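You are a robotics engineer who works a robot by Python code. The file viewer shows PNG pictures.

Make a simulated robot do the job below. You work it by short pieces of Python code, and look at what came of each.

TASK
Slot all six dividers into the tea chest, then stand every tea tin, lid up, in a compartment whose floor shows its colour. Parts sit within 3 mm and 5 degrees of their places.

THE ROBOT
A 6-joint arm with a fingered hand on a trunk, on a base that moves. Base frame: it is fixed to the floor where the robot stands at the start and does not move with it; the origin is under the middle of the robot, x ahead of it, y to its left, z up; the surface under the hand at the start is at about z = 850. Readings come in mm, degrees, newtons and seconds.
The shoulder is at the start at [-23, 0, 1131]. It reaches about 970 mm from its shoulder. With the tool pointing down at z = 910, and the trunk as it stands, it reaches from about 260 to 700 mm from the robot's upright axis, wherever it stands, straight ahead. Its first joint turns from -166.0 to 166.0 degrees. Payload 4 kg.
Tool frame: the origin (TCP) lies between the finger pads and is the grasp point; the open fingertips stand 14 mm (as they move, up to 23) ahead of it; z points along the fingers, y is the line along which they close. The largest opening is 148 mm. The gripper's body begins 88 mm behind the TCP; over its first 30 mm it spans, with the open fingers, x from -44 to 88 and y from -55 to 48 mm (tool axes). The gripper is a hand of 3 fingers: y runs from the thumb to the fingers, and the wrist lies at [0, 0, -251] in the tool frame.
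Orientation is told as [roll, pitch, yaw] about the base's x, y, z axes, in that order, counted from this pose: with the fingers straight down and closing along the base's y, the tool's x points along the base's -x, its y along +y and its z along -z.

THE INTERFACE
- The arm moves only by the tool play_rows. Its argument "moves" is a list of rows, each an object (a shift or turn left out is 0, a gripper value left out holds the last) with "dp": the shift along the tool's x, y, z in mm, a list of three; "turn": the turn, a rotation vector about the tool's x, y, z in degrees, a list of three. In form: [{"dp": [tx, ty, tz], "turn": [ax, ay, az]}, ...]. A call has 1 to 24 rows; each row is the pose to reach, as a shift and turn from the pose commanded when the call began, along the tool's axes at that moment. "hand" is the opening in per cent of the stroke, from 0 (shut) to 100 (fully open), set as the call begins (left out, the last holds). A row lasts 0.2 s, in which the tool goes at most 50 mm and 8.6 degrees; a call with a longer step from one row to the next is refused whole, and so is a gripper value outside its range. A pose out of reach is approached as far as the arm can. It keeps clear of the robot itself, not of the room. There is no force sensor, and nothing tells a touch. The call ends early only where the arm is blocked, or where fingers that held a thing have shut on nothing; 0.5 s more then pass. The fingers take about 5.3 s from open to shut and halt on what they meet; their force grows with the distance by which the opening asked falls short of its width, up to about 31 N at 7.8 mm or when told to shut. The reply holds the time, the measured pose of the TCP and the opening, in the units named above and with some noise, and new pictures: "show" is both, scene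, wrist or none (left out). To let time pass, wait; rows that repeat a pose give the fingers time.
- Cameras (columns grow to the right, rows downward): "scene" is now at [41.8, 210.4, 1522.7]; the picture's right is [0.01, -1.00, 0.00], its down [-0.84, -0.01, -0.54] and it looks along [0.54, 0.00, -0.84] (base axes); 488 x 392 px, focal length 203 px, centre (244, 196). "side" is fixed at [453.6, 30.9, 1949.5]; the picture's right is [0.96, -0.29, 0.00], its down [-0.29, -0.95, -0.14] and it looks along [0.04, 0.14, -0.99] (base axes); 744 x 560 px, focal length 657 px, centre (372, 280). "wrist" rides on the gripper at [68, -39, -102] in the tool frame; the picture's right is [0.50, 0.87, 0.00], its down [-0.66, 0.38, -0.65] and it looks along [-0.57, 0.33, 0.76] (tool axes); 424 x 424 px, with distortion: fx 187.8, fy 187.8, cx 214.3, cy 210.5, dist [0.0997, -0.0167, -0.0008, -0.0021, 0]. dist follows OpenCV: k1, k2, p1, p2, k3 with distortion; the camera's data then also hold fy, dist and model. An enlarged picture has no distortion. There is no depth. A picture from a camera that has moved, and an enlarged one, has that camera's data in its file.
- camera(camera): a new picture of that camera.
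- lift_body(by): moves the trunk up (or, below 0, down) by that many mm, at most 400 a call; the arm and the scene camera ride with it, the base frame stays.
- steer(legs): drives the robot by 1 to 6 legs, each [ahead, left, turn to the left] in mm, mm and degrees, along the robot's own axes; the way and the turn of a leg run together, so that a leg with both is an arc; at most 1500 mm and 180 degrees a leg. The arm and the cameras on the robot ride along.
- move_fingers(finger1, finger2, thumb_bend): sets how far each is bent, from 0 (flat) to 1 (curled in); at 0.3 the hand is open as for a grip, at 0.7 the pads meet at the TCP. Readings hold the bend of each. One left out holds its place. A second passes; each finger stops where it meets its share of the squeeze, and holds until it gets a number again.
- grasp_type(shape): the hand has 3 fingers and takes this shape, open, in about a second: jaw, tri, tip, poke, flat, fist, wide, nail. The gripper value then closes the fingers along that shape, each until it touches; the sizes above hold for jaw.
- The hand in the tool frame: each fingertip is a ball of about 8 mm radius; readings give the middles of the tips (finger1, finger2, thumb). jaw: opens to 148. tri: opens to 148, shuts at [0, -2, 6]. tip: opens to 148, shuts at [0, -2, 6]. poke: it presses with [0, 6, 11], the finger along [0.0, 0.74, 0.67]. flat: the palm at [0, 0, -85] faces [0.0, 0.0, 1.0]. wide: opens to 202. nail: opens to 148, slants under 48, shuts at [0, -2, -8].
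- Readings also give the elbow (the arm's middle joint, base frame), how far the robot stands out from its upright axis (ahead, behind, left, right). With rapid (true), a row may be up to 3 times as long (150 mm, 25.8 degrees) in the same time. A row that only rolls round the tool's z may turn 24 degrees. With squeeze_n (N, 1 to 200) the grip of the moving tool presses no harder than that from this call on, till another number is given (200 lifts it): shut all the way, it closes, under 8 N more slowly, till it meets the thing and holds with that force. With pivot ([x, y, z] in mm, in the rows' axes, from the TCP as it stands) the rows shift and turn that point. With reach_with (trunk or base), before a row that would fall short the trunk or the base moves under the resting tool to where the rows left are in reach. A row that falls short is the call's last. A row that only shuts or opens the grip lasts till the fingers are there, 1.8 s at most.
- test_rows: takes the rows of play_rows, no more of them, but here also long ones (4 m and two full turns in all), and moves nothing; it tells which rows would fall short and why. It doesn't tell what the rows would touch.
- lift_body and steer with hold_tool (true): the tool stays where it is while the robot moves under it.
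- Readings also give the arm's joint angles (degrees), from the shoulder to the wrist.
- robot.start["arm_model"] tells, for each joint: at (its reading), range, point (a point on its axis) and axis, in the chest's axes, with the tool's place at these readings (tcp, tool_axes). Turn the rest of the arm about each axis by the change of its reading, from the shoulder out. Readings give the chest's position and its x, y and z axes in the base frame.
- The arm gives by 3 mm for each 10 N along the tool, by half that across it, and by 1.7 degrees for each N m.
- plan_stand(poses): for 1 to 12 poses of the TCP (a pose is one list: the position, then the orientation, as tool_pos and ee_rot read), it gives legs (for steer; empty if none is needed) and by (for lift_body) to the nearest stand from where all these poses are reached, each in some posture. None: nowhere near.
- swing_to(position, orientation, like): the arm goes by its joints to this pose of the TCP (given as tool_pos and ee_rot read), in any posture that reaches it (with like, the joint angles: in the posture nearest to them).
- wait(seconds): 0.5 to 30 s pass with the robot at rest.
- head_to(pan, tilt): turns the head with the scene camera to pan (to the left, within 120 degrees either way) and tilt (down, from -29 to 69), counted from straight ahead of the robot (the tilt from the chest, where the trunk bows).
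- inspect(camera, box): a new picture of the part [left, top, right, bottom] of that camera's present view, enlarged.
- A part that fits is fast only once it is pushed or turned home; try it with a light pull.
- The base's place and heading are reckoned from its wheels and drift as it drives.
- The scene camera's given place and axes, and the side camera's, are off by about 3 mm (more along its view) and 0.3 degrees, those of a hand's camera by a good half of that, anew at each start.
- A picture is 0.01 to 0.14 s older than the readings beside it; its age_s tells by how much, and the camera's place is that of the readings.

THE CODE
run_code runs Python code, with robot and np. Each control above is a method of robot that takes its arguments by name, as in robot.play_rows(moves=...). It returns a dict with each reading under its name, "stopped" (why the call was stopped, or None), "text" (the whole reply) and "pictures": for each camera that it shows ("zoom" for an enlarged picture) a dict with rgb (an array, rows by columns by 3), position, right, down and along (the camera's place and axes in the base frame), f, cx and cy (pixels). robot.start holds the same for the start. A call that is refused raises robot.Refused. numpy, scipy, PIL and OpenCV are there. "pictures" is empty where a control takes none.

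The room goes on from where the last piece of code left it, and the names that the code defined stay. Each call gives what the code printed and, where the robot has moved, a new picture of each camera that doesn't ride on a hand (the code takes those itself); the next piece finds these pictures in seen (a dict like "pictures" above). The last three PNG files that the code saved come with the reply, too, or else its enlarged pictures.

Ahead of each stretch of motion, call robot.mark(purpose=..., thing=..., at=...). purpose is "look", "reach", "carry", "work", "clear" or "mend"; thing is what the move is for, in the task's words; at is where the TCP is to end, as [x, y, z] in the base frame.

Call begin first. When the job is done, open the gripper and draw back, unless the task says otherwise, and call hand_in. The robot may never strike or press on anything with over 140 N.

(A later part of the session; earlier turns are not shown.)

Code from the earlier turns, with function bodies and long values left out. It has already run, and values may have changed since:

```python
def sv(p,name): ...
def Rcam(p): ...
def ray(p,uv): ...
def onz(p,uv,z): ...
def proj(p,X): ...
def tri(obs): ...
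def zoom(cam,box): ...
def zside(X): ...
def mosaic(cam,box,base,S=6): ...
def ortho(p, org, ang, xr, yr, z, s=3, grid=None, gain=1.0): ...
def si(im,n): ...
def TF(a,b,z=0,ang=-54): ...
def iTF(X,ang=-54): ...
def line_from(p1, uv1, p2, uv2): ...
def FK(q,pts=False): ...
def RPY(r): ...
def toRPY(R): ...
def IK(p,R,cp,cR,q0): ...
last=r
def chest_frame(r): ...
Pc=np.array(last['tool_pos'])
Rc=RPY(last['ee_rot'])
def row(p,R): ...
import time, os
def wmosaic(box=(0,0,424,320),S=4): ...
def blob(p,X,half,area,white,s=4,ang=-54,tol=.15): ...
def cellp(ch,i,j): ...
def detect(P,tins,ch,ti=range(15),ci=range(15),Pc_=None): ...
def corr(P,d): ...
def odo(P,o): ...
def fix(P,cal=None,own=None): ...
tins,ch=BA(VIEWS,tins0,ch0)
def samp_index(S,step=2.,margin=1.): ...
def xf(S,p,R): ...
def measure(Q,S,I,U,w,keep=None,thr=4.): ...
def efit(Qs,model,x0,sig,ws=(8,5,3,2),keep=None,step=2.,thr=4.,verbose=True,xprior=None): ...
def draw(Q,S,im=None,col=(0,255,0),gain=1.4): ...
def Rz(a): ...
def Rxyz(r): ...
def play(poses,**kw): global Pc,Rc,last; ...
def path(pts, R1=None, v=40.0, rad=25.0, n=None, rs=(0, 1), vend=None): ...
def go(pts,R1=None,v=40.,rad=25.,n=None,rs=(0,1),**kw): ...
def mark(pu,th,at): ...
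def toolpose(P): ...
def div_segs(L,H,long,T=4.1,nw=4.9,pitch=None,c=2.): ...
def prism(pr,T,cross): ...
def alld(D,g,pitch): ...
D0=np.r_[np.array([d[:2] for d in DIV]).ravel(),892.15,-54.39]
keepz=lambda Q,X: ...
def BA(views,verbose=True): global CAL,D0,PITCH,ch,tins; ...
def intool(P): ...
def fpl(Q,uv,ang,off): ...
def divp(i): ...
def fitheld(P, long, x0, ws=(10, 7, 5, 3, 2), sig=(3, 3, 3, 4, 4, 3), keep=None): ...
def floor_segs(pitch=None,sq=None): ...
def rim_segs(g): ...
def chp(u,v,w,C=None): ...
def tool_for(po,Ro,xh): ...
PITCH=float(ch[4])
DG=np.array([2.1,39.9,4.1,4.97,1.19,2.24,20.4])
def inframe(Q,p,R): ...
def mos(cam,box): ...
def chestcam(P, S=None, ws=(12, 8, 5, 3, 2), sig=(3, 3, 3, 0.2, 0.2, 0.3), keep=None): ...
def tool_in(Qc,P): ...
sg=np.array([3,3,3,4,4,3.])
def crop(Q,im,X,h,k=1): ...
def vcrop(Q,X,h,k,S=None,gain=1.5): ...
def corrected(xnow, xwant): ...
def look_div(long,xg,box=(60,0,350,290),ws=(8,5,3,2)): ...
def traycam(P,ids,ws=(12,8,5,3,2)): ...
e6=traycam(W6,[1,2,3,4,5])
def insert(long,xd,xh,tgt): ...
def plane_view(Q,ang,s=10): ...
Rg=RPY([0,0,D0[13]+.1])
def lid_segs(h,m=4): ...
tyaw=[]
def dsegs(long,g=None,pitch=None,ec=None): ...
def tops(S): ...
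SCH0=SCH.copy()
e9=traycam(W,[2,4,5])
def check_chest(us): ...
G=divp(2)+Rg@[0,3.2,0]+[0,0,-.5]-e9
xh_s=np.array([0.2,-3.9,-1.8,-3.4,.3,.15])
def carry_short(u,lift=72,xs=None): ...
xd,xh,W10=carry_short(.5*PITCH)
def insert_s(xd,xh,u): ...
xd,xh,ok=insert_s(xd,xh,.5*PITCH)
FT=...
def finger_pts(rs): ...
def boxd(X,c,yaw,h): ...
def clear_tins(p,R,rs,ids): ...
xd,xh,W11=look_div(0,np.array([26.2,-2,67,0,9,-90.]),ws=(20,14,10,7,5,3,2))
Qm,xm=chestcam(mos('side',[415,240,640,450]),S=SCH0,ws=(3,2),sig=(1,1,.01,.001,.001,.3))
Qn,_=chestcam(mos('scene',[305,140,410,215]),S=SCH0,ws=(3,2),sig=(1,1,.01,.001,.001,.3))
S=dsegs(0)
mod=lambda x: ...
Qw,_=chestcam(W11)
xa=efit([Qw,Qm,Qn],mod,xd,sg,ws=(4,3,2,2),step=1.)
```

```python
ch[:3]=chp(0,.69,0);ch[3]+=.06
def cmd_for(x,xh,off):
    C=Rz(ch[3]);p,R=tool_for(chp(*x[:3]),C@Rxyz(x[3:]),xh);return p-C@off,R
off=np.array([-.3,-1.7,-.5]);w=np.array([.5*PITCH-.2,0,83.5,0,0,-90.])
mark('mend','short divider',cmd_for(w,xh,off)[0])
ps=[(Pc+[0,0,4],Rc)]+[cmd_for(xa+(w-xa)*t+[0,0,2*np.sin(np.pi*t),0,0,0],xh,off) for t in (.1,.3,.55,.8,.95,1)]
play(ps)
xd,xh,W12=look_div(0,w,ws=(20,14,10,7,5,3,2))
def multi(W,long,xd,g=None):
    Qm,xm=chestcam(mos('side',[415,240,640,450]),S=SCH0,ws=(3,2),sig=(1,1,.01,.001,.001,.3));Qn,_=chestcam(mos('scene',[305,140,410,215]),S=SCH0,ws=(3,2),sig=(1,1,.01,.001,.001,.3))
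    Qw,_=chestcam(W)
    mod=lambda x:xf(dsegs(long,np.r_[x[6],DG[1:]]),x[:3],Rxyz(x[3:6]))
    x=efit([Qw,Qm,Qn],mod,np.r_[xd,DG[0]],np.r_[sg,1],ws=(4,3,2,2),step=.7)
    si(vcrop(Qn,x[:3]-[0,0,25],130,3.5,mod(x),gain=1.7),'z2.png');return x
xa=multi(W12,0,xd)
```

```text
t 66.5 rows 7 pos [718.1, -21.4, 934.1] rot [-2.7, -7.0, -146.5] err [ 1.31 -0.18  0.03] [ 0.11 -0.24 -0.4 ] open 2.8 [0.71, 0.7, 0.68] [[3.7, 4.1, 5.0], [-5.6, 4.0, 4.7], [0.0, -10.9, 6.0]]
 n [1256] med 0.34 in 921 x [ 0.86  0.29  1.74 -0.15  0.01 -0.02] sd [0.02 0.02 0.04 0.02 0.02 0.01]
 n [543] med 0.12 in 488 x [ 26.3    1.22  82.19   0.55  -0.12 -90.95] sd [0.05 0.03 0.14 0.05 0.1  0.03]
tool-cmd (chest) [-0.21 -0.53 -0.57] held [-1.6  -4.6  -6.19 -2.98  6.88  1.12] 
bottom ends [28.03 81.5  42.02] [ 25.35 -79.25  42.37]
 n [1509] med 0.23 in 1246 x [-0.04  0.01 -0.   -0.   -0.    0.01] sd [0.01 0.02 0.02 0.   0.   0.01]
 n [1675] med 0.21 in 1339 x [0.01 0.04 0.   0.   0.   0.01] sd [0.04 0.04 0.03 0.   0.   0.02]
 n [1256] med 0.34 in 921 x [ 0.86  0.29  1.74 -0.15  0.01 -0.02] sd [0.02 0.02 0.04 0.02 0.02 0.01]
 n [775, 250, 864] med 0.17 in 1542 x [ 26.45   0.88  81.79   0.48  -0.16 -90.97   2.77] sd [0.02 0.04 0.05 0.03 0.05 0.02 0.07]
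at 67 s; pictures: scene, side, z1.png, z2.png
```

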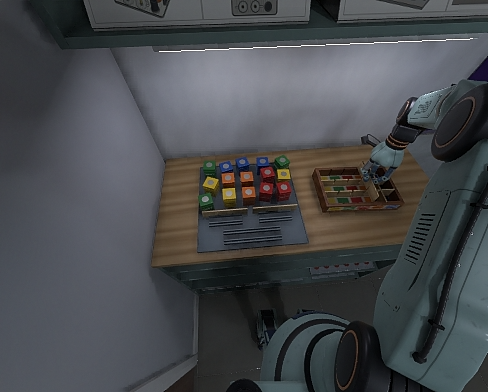

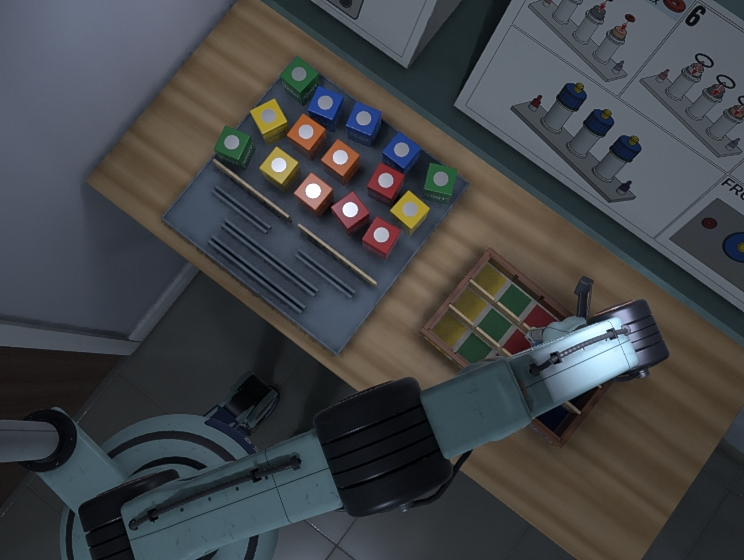

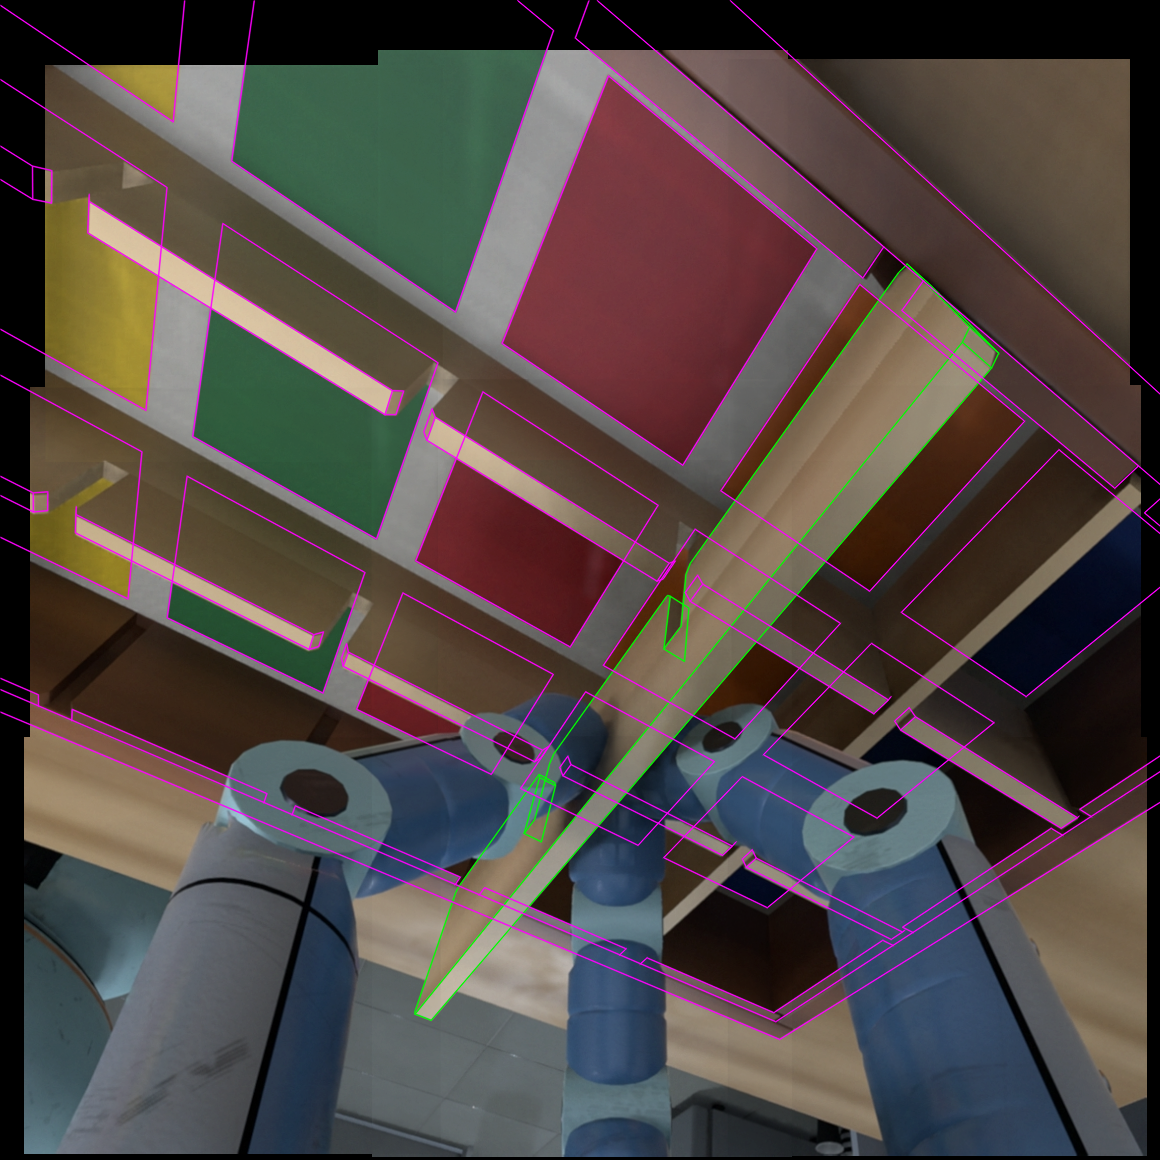

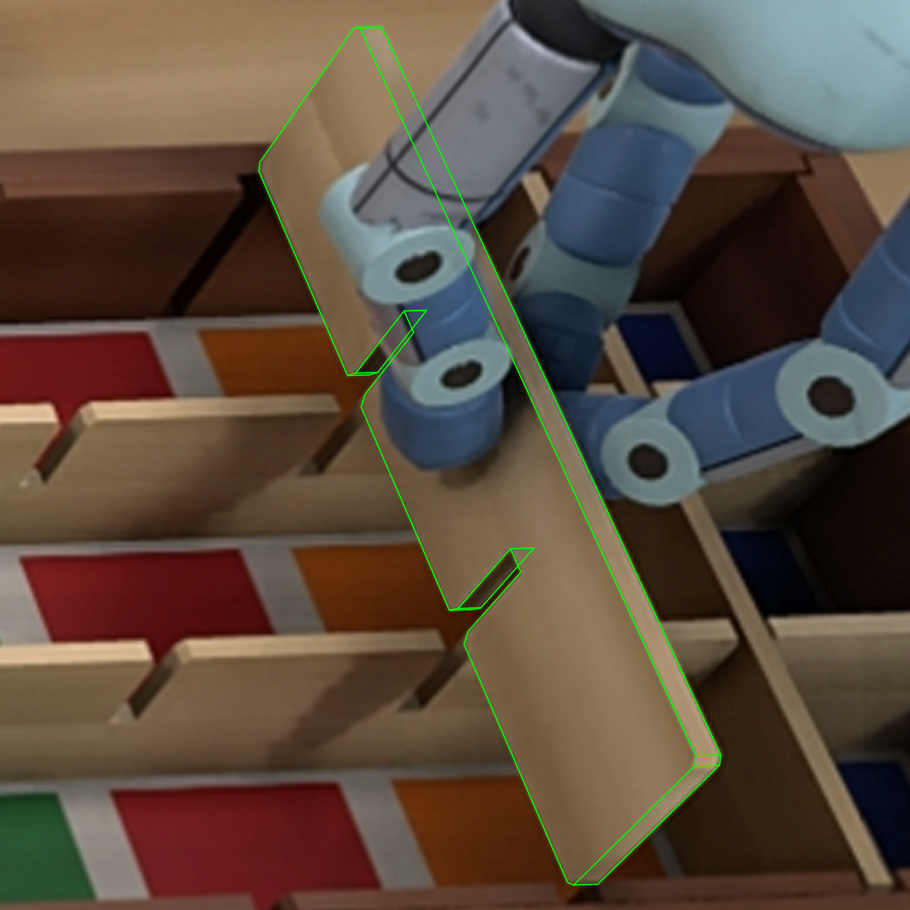

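```python
DG[0]=2.8
w=np.array([.5*PITCH-.2,0,81.2,0,0,-90.]);p,R=corrected(xa[:6],w)
play([(p,R)])
xd,xh,W12=look_div(0,w)
```

```text
t 67.1 rows 1 pos [715.5, -21.1, 933.8] rot [-3.2, -7.1, -145.4] err [-0.47  0.31  0.35] [-0.03  0.01 -0.33] open 2.8 [0.71, 0.7, 0.68] [[3.7, 4.1, 5.0], [-5.6, 4.0, 4.7], [0.0, -10.9, 6.0]]
 n [1246] med 0.33 in 909 x [ 0.9   0.44  1.54  0.01  0.   -0.02] sd [0.02 0.02 0.04 0.02 0.02 0.01]
 n [544] med 0.13 in 501 x [ 25.51  -0.3   81.54  -0.02  -0.3  -89.93] sd [0.05 0.03 0.14 0.05 0.09 0.03]
tool-cmd (chest) [-0.96 -0.85 -0.14] held [-1.89 -4.41 -5.67 -2.9   6.88  1.12] 
bottom ends [25.4  80.23 41.11] [ 25.6  -81.24  41.96]
at 67 s; pictures: scene, side, z1.png
```

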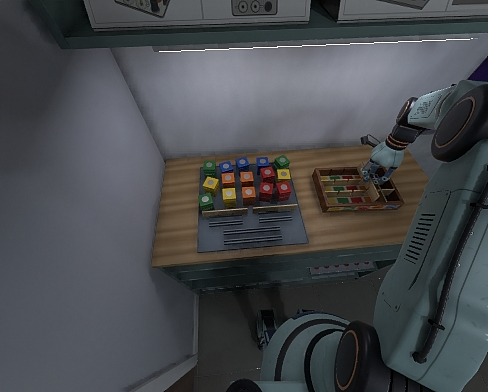

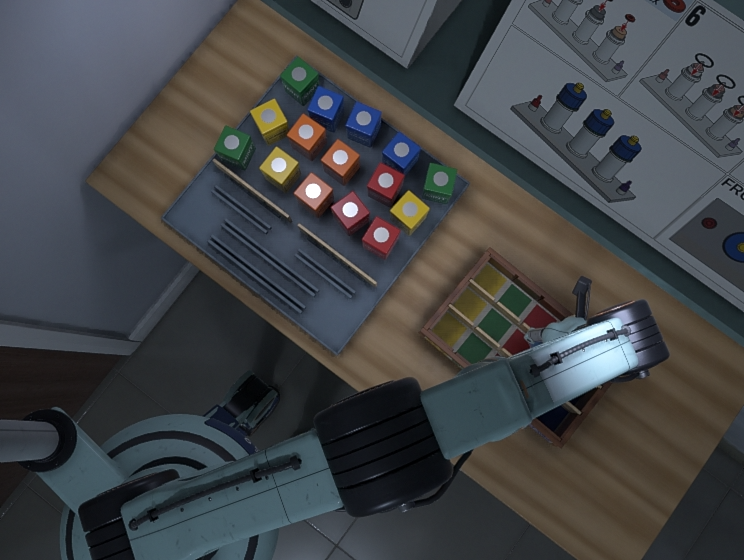

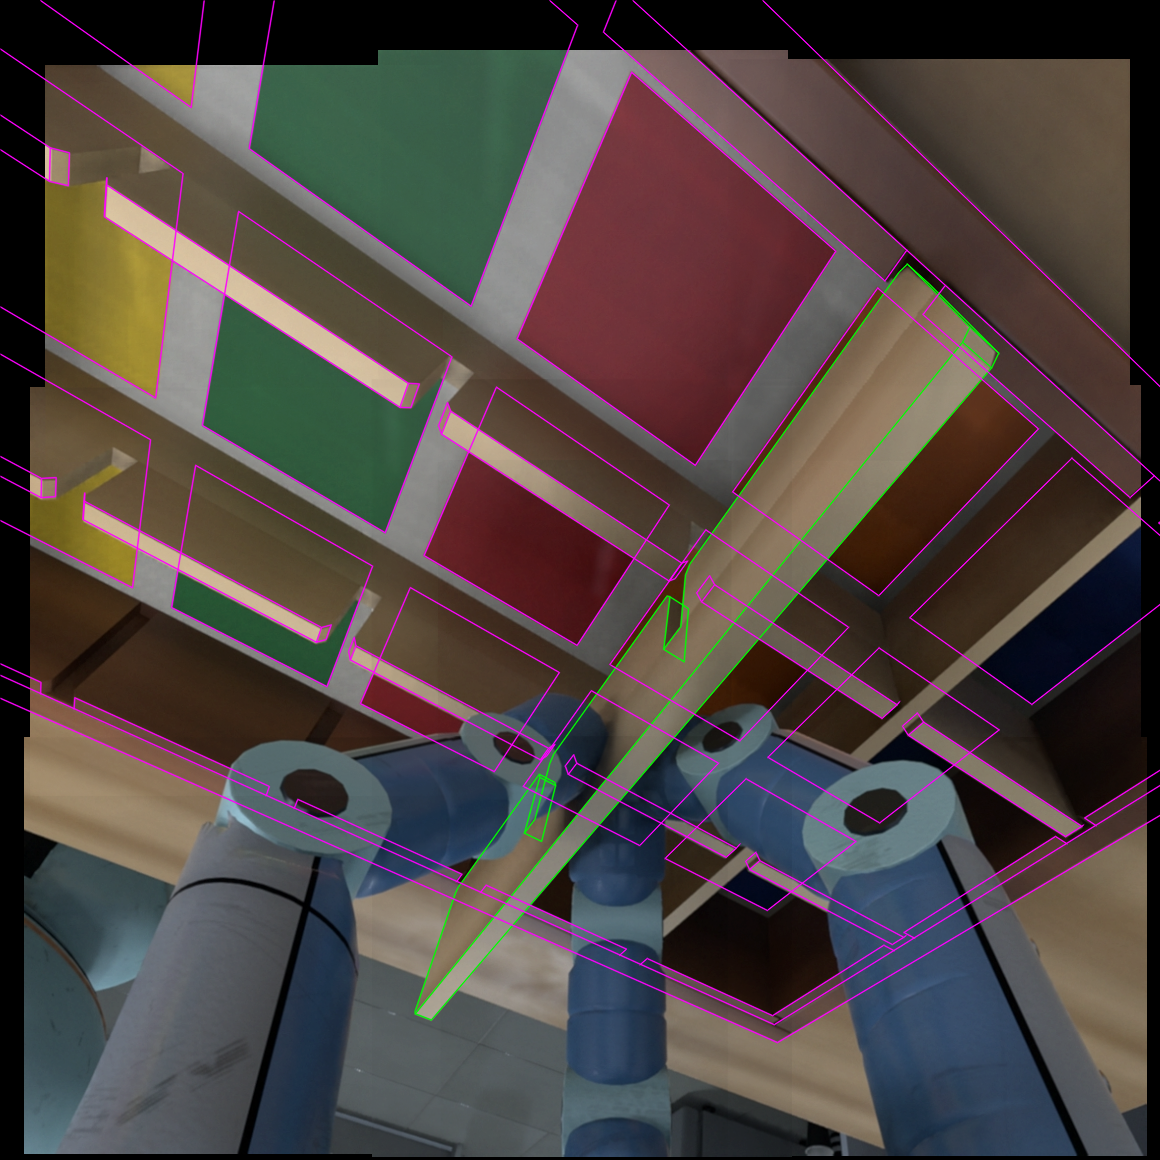

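```python
def shift(d): return Pc+Rz(ch[3])@np.array(d,float)
play([(shift([.5,.35,-1]),Rc),(shift([.5,.35,-3.5]),Rc),(shift([.5,.35,-6]),Rc)])
xd,xh,W12=look_div(0,xd+[.5,.35,-6,0,0,0])
```

```text
t 68.1 rows 3 pos [717.0, -21.5, 927.4] rot [-3.2, -7.1, -145.4] err [ 0.46  0.14 -0.05] [-0.03  0.01 -0.33] open 2.8 [0.71, 0.7, 0.68] [[3.7, 4.1, 5.0], [-5.6, 4.0, 4.7], [0.0, -10.9, 6.0]]
 n [1208] med 0.34 in 868 x [ 0.28 -0.26  0.11 -0.08  0.09  0.07] sd [0.02 0.02 0.04 0.02 0.02 0.01]
 n [545] med 0.12 in 504 x [ 26.85   0.37  75.7   -0.11  -0.33 -89.98] sd [0.05 0.03 0.15 0.05 0.09 0.03]
tool-cmd (chest) [-0.14 -0.54  0.02] held [-1.89 -4.39 -5.67 -2.82  6.86  1.14] 
bottom ends [26.75 80.87 35.24] [ 26.8  -80.59  36.16]
at 68 s; pictures: scene, side, z1.png
```

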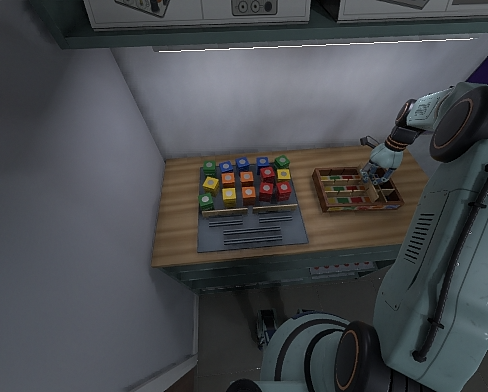

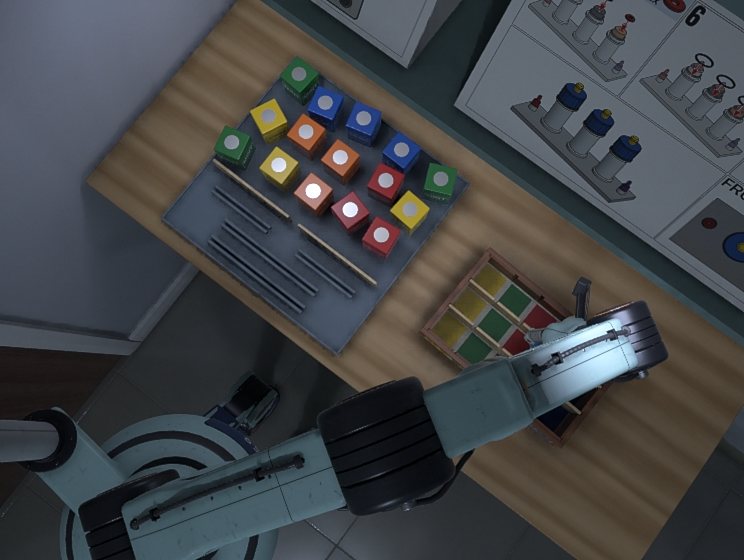

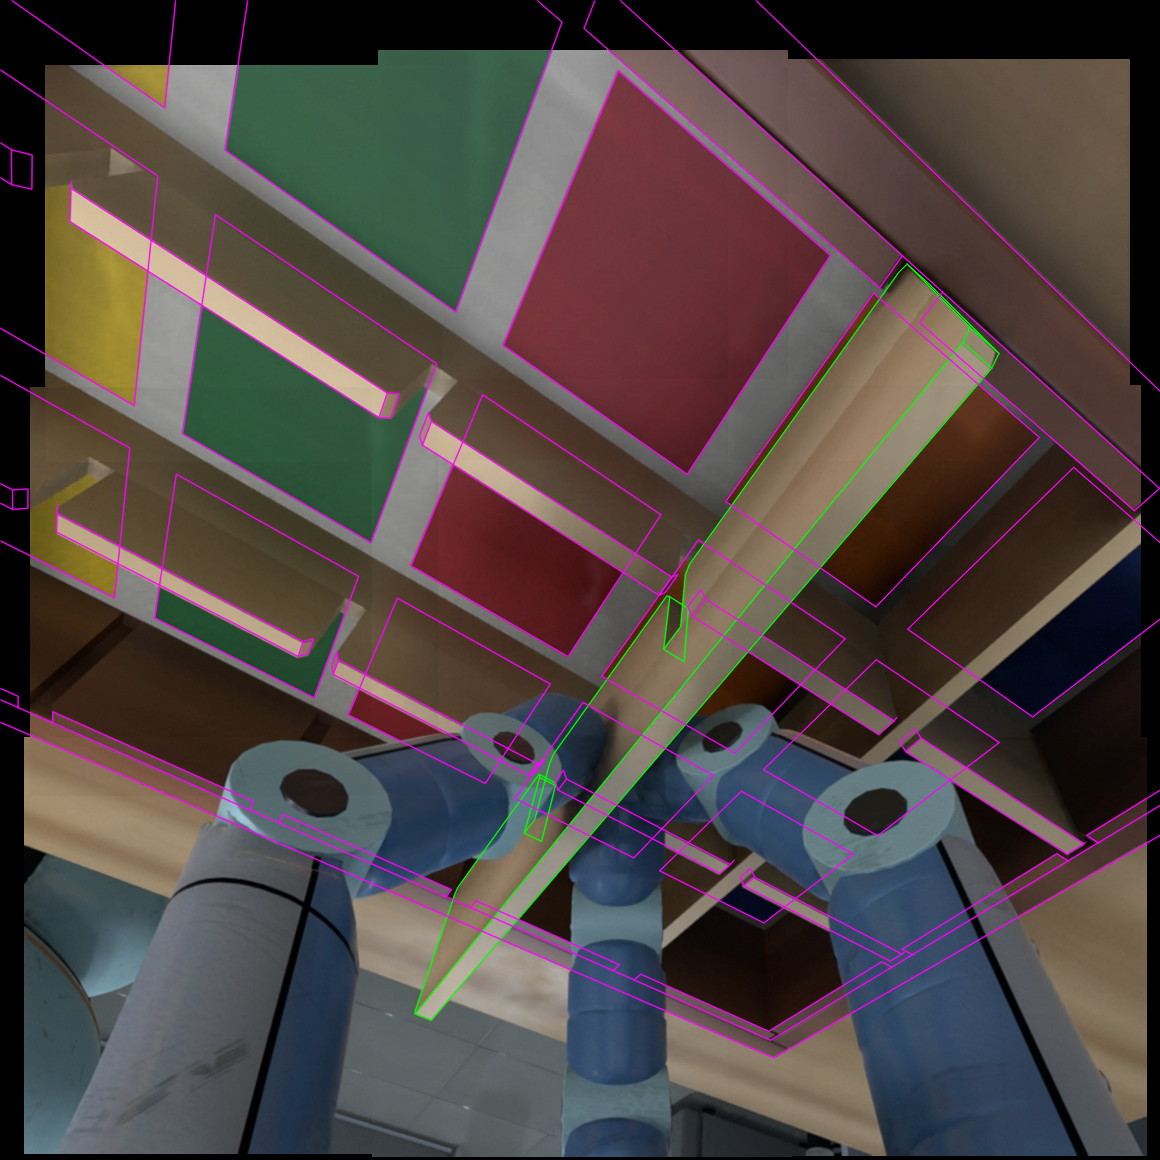

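```python
p=shift([-.4,-.2,51.3-xd[2]]);mark('carry','short divider',p)
go([p],n=7)
xd,xh,W12=look_div(0,np.array([26.3,0,51.3,0,0,-90.]))
```

```text
t 69.6 rows 7 pos [716.7, -21.7, 903.4] rot [-3.2, -7.1, -145.4] err [ 0.55 -0.29  0.35] [-0.03  0.01 -0.33] open 2.8 [0.71, 0.7, 0.68] [[3.7, 4.1, 5.0], [-5.6, 4.0, 4.7], [0.0, -10.9, 6.0]]
 n [1006] med 0.38 in 720 x [0.27 0.86 0.3  0.06 0.06 0.09] sd [0.02 0.03 0.04 0.02 0.03 0.02]
 n [474] med 0.16 in 399 x [ 25.69   0.53  51.88   0.23  -0.21 -89.92] sd [0.06 0.03 0.16 0.06 0.09 0.03]
tool-cmd (chest) [-0.59 -1.14 -0.22] held [-1.03 -4.73 -6.58 -3.18  7.02  1.07] 
bottom ends [25.74 81.11 11.58] [ 25.96 -80.35  12.18]
at 70 s; pictures: scene, side, z1.png
```

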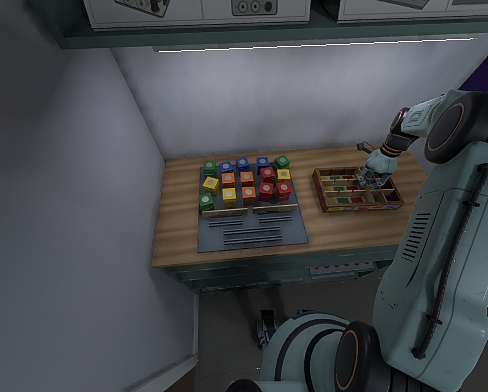

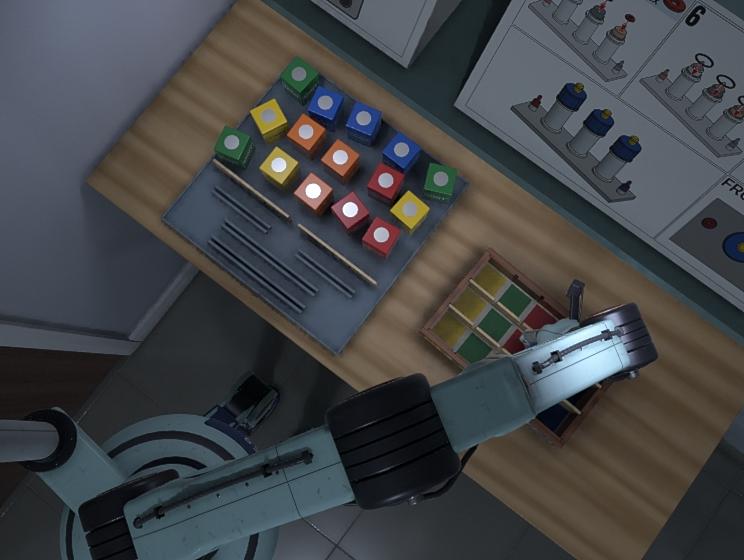

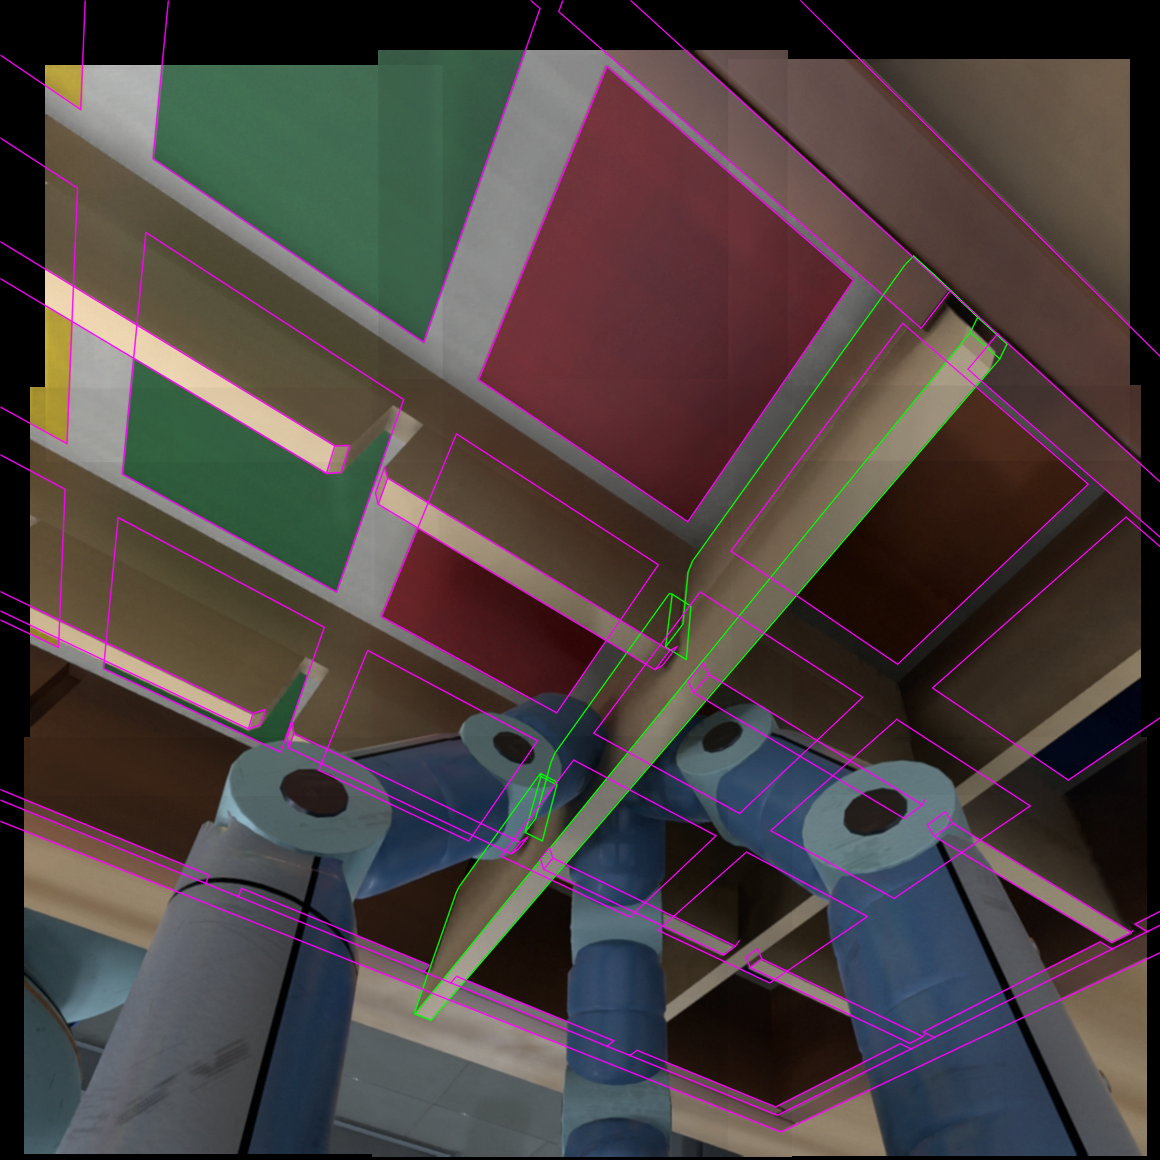

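```python
mark('clear','short divider',Pc+[0,0,20])
play([(Pc+[0,0,z],Rc) for z in (0,2,4.5,8,14,20)],hand=10)
w=np.array([.5*PITCH-.3,.05,39.7,0,0,-90]);xd,xh,W=look_div(0,w)
_=check_chest([1.5,.5])
```

```text
t 71.8 rows 6 pos [716.9, -22.6, 922.9] rot [-3.2, -7.1, -145.4] err [ 0.75 -1.19 -0.15] [-0.03  0.01 -0.33] open 14.3 [0.66, 0.66, 0.66] [[13.1, 8.3, 5.8], [-13.2, 7.5, 5.6], [-0.6, -15.7, 6.2]]
 n [1198] med 0.34 in 878 x [ 0.59  0.61  1.63 -0.07  0.13  0.06] sd [0.02 0.02 0.03 0.02 0.02 0.01]
 n [434] med 0.18 in 370 x [ 25.69   0.03  40.5    0.34   0.69 -89.83] sd [0.07 0.04 0.26 0.06 0.16 0.04]
tool-cmd (chest) [-0.67 -0.65 -0.46] held [ 1.83 -3.02 24.39 -3.26  7.83  0.94] 
bottom ends [25.69 81.24  1.48] [ 26.16 -80.22  -0.47]
 n [1494] med 0.24 in 1244 x [-0.04  0.01 -0.   -0.   -0.    0.02] sd [0.01 0.02 0.02 0.   0.   0.01]
 n [1623] med 0.22 in 1234 x [-0.03 -0.01  0.    0.    0.    0.01] sd [0.04 0.04 0.02 0.   0.   0.02]
 n [354, 474] med 0.12 in 720 x [-0.23 26.1  40.08  0.01 -0.01  0.  ] sd [0.06 0.04 0.1  0.11 0.07 0.03]
 n [374, 554] med 0.12 in 880 x [ -0.56 -26.75  39.94   0.02  -0.03  -0.03] sd [0.05 0.03 0.08 0.12 0.06 0.02]
 n [33, 266] med 0.13 in 252 x [ 79.3   -0.08  39.57   0.01  -0.08 -90.2 ] sd [0.12 0.38 0.17 0.1  0.15 0.09]
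 n [47, 285] med 0.13 in 250 x [ 26.46   0.71  39.09   0.    -0.17 -90.15] sd [0.15 0.23 0.22 0.1  0.22 0.17]
at 72 s; pictures: scene, side, z1.png, z2.png
```

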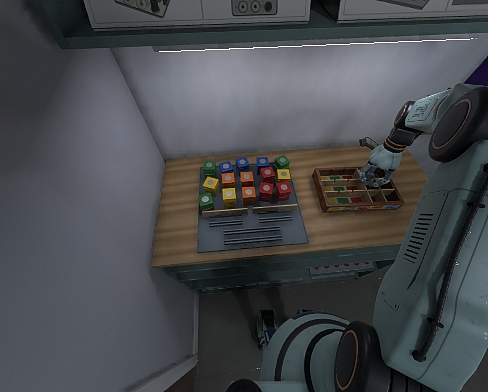

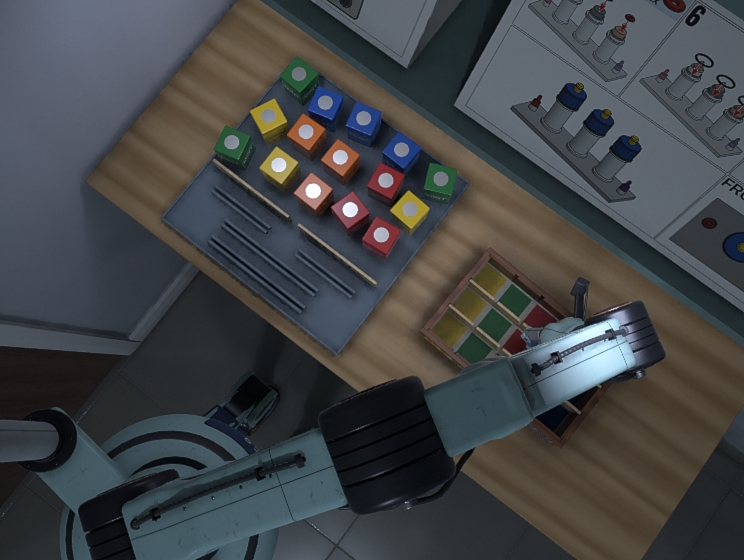

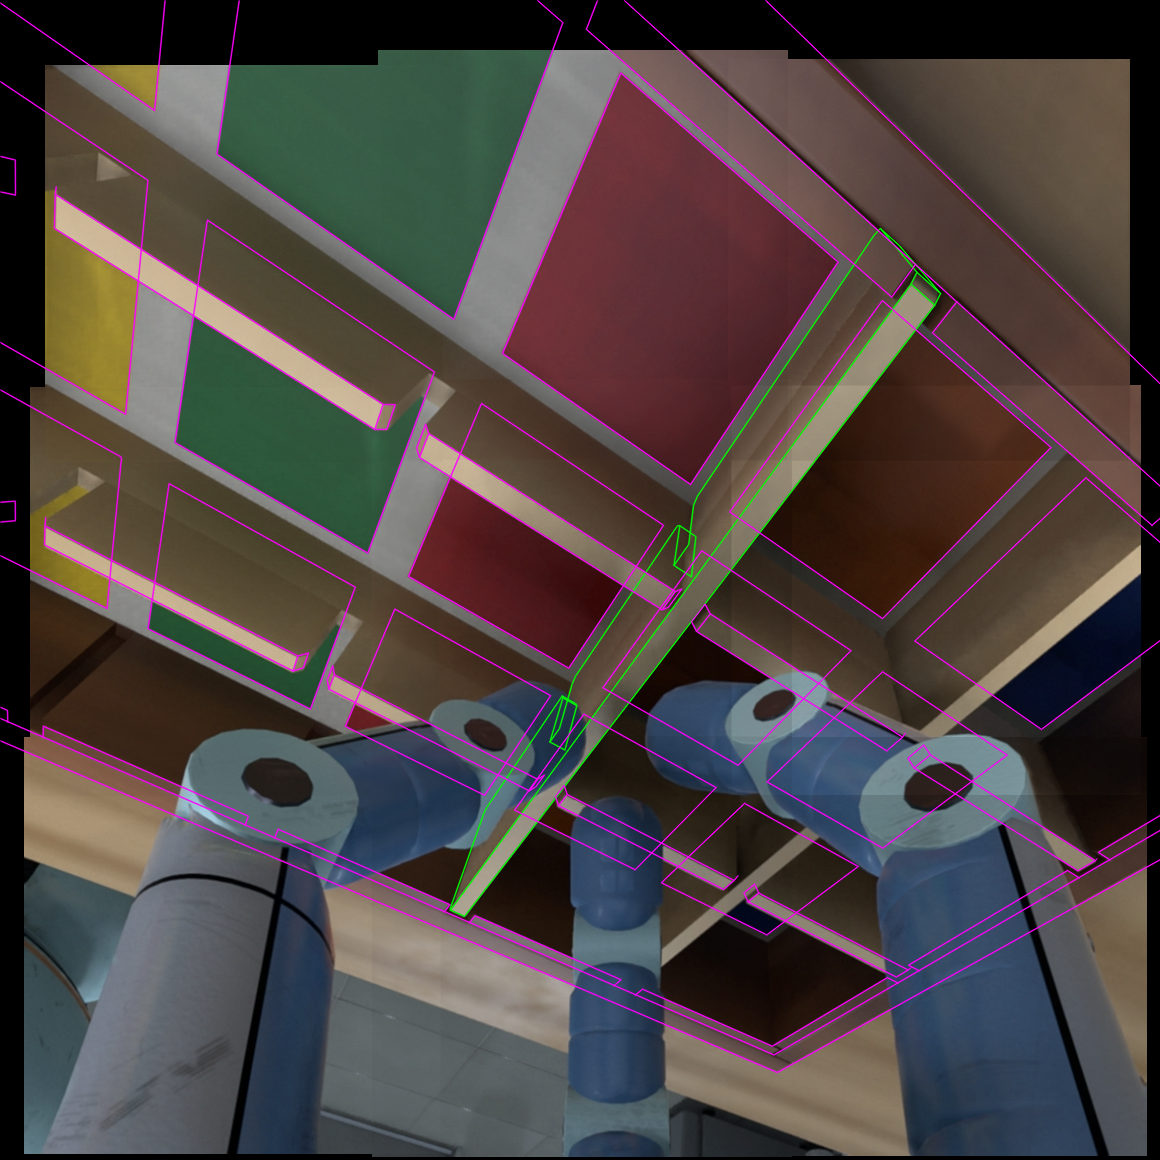

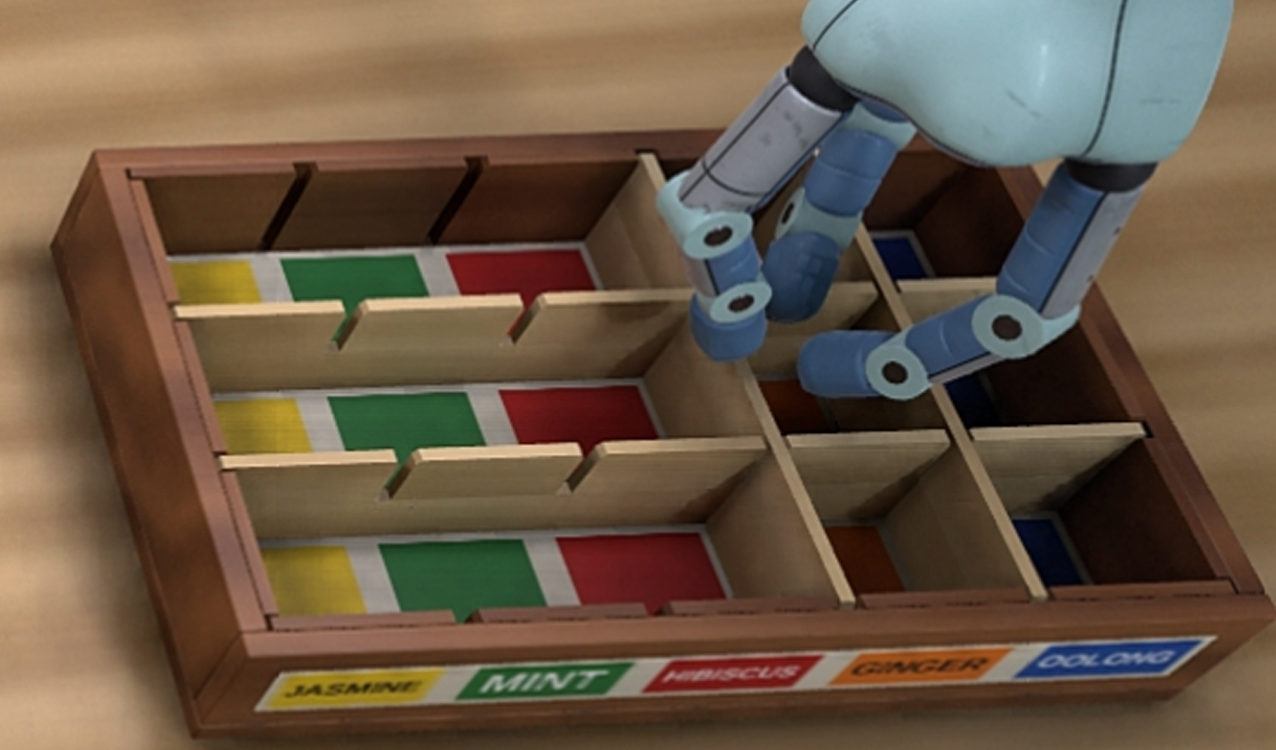

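```python
G=divp(5)+Rg@[0,3.2,0]+[0,0,-1]-e6
mark('reach','short divider',G)
go([Pc+[0,0,36],G+[0,0,64],G+[0,0,21]],Rg,v=47,rad=[18,19],rs=(.05,.88))
W=wmosaic((110,0,400,290));e9=traycam(W,[5,4]);os.replace('z1.png','z3.png')
assert np.linalg.norm(e9)<2.5
G=divp(5)+Rg@[0,3.2,0]+[0,0,-1.]-e9
go([G],Rg,v=10)
play([(Pc,Rc)],hand=0,squeeze_n=14)
xh_s=np.array([0.1,-3.9,-1.8,-3.1,0,.5])
xd,xh,W13=carry_short(-.5*PITCH,lift=74)
xa=multi(W13,0,xd)
```

```text
t 75.9 rows 18 pos [457.7, 234.8, 917.4] rot [0.2, 0.0, -54.6] err [0.83 0.58 1.66] [ 0.12 -0.16 -0.27] open 14.6 [0.66, 0.66, 0.66] [[13.1, 8.3, 5.8], [-13.2, 7.5, 5.6], [-0.6, -15.7, 6.2]]
 n [220] med 0.09 in 187 x [ 0.06 -0.59  1.48  0.45  0.25  0.21] sd [0.05 0.1  0.23 0.28 0.21 0.05]
tool-cmd (table) [-0.01  0.49 -0.5 ] divider in tool [ 0.07 -3.61 20.  ] [  0.15  -0.5  -54.74]
t 76.9 rows 3 pos [456.8, 234.5, 894.9] rot [0.2, 0.0, -54.6] err [0.18 0.55 0.17] [ 0.12 -0.16 -0.27] open 14.6 [0.66, 0.66, 0.66] [[13.1, 8.3, 5.8], [-13.2, 7.5, 5.6], [-0.6, -15.7, 6.2]]
t 78.3 rows 1 pos [456.7, 234.5, 895.0] rot [0.2, 0.0, -54.7] err [0.08 0.55 0.27] [ 0.12 -0.16 -0.37] open 5.2 [0.71, 0.71, 0.68] [[5.7, 3.9, 5.6], [-5.6, 3.7, 4.5], [0.4, -10.2, 5.0]]
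t 82.7 rows 20 pos [686.9, 22.7, 942.1] rot [-3.2, 0.0, -146.4] err [0.41 0.31 0.25] [ 0.07  0.08 -0.06] open 4.4 [0.71, 0.71, 0.68] [[6.2, 3.5, 4.7], [-4.8, 4.2, 4.1], [-0.5, -11.1, 6.4]]
 n [1704] med 0.25 in 1307 x [ 1.16  0.85  0.14 -0.01  0.11  0.07] sd [0.02 0.01 0.02 0.02 0.02 0.01]
 n [195] med 0.84 in 76 x [-25.67  -1.21  87.39   0.23   3.   -88.54] sd [0.11 0.13 0.34 0.15 0.27 0.07]
tool-cmd (chest) [-0.44 -1.4   0.32] held [-0.72 -3.15 -2.91 -3.37  2.94 -0.97] 
bottom ends [-27.61  81.49  51.68] [-23.51 -79.71  43.22]
 n [1487] med 0.24 in 1205 x [-0.03  0.01 -0.   -0.   -0.    0.01] sd [0.01 0.01 0.02 0.   0.   0.01]
 n [1580] med 0.25 in 1183 x [ 0.02 -0.01  0.    0.    0.   -0.02] sd [0.04 0.05 0.02 0.   0.   0.03]
 n [1704] med 0.25 in 1307 x [ 1.16  0.85  0.14 -0.01  0.11  0.07] sd [0.02 0.01 0.02 0.02 0.02 0.01]
 n [247, 155, 908] med 0.28 in 828 x [-25.48   0.29  84.73  -0.58  -1.37 -88.61   4.12] sd [0.06 0.07 0.08 0.08 0.08 0.04 0.13]
at 83 s; pictures: scene, side, z3.png, z1.png, z2.png
```

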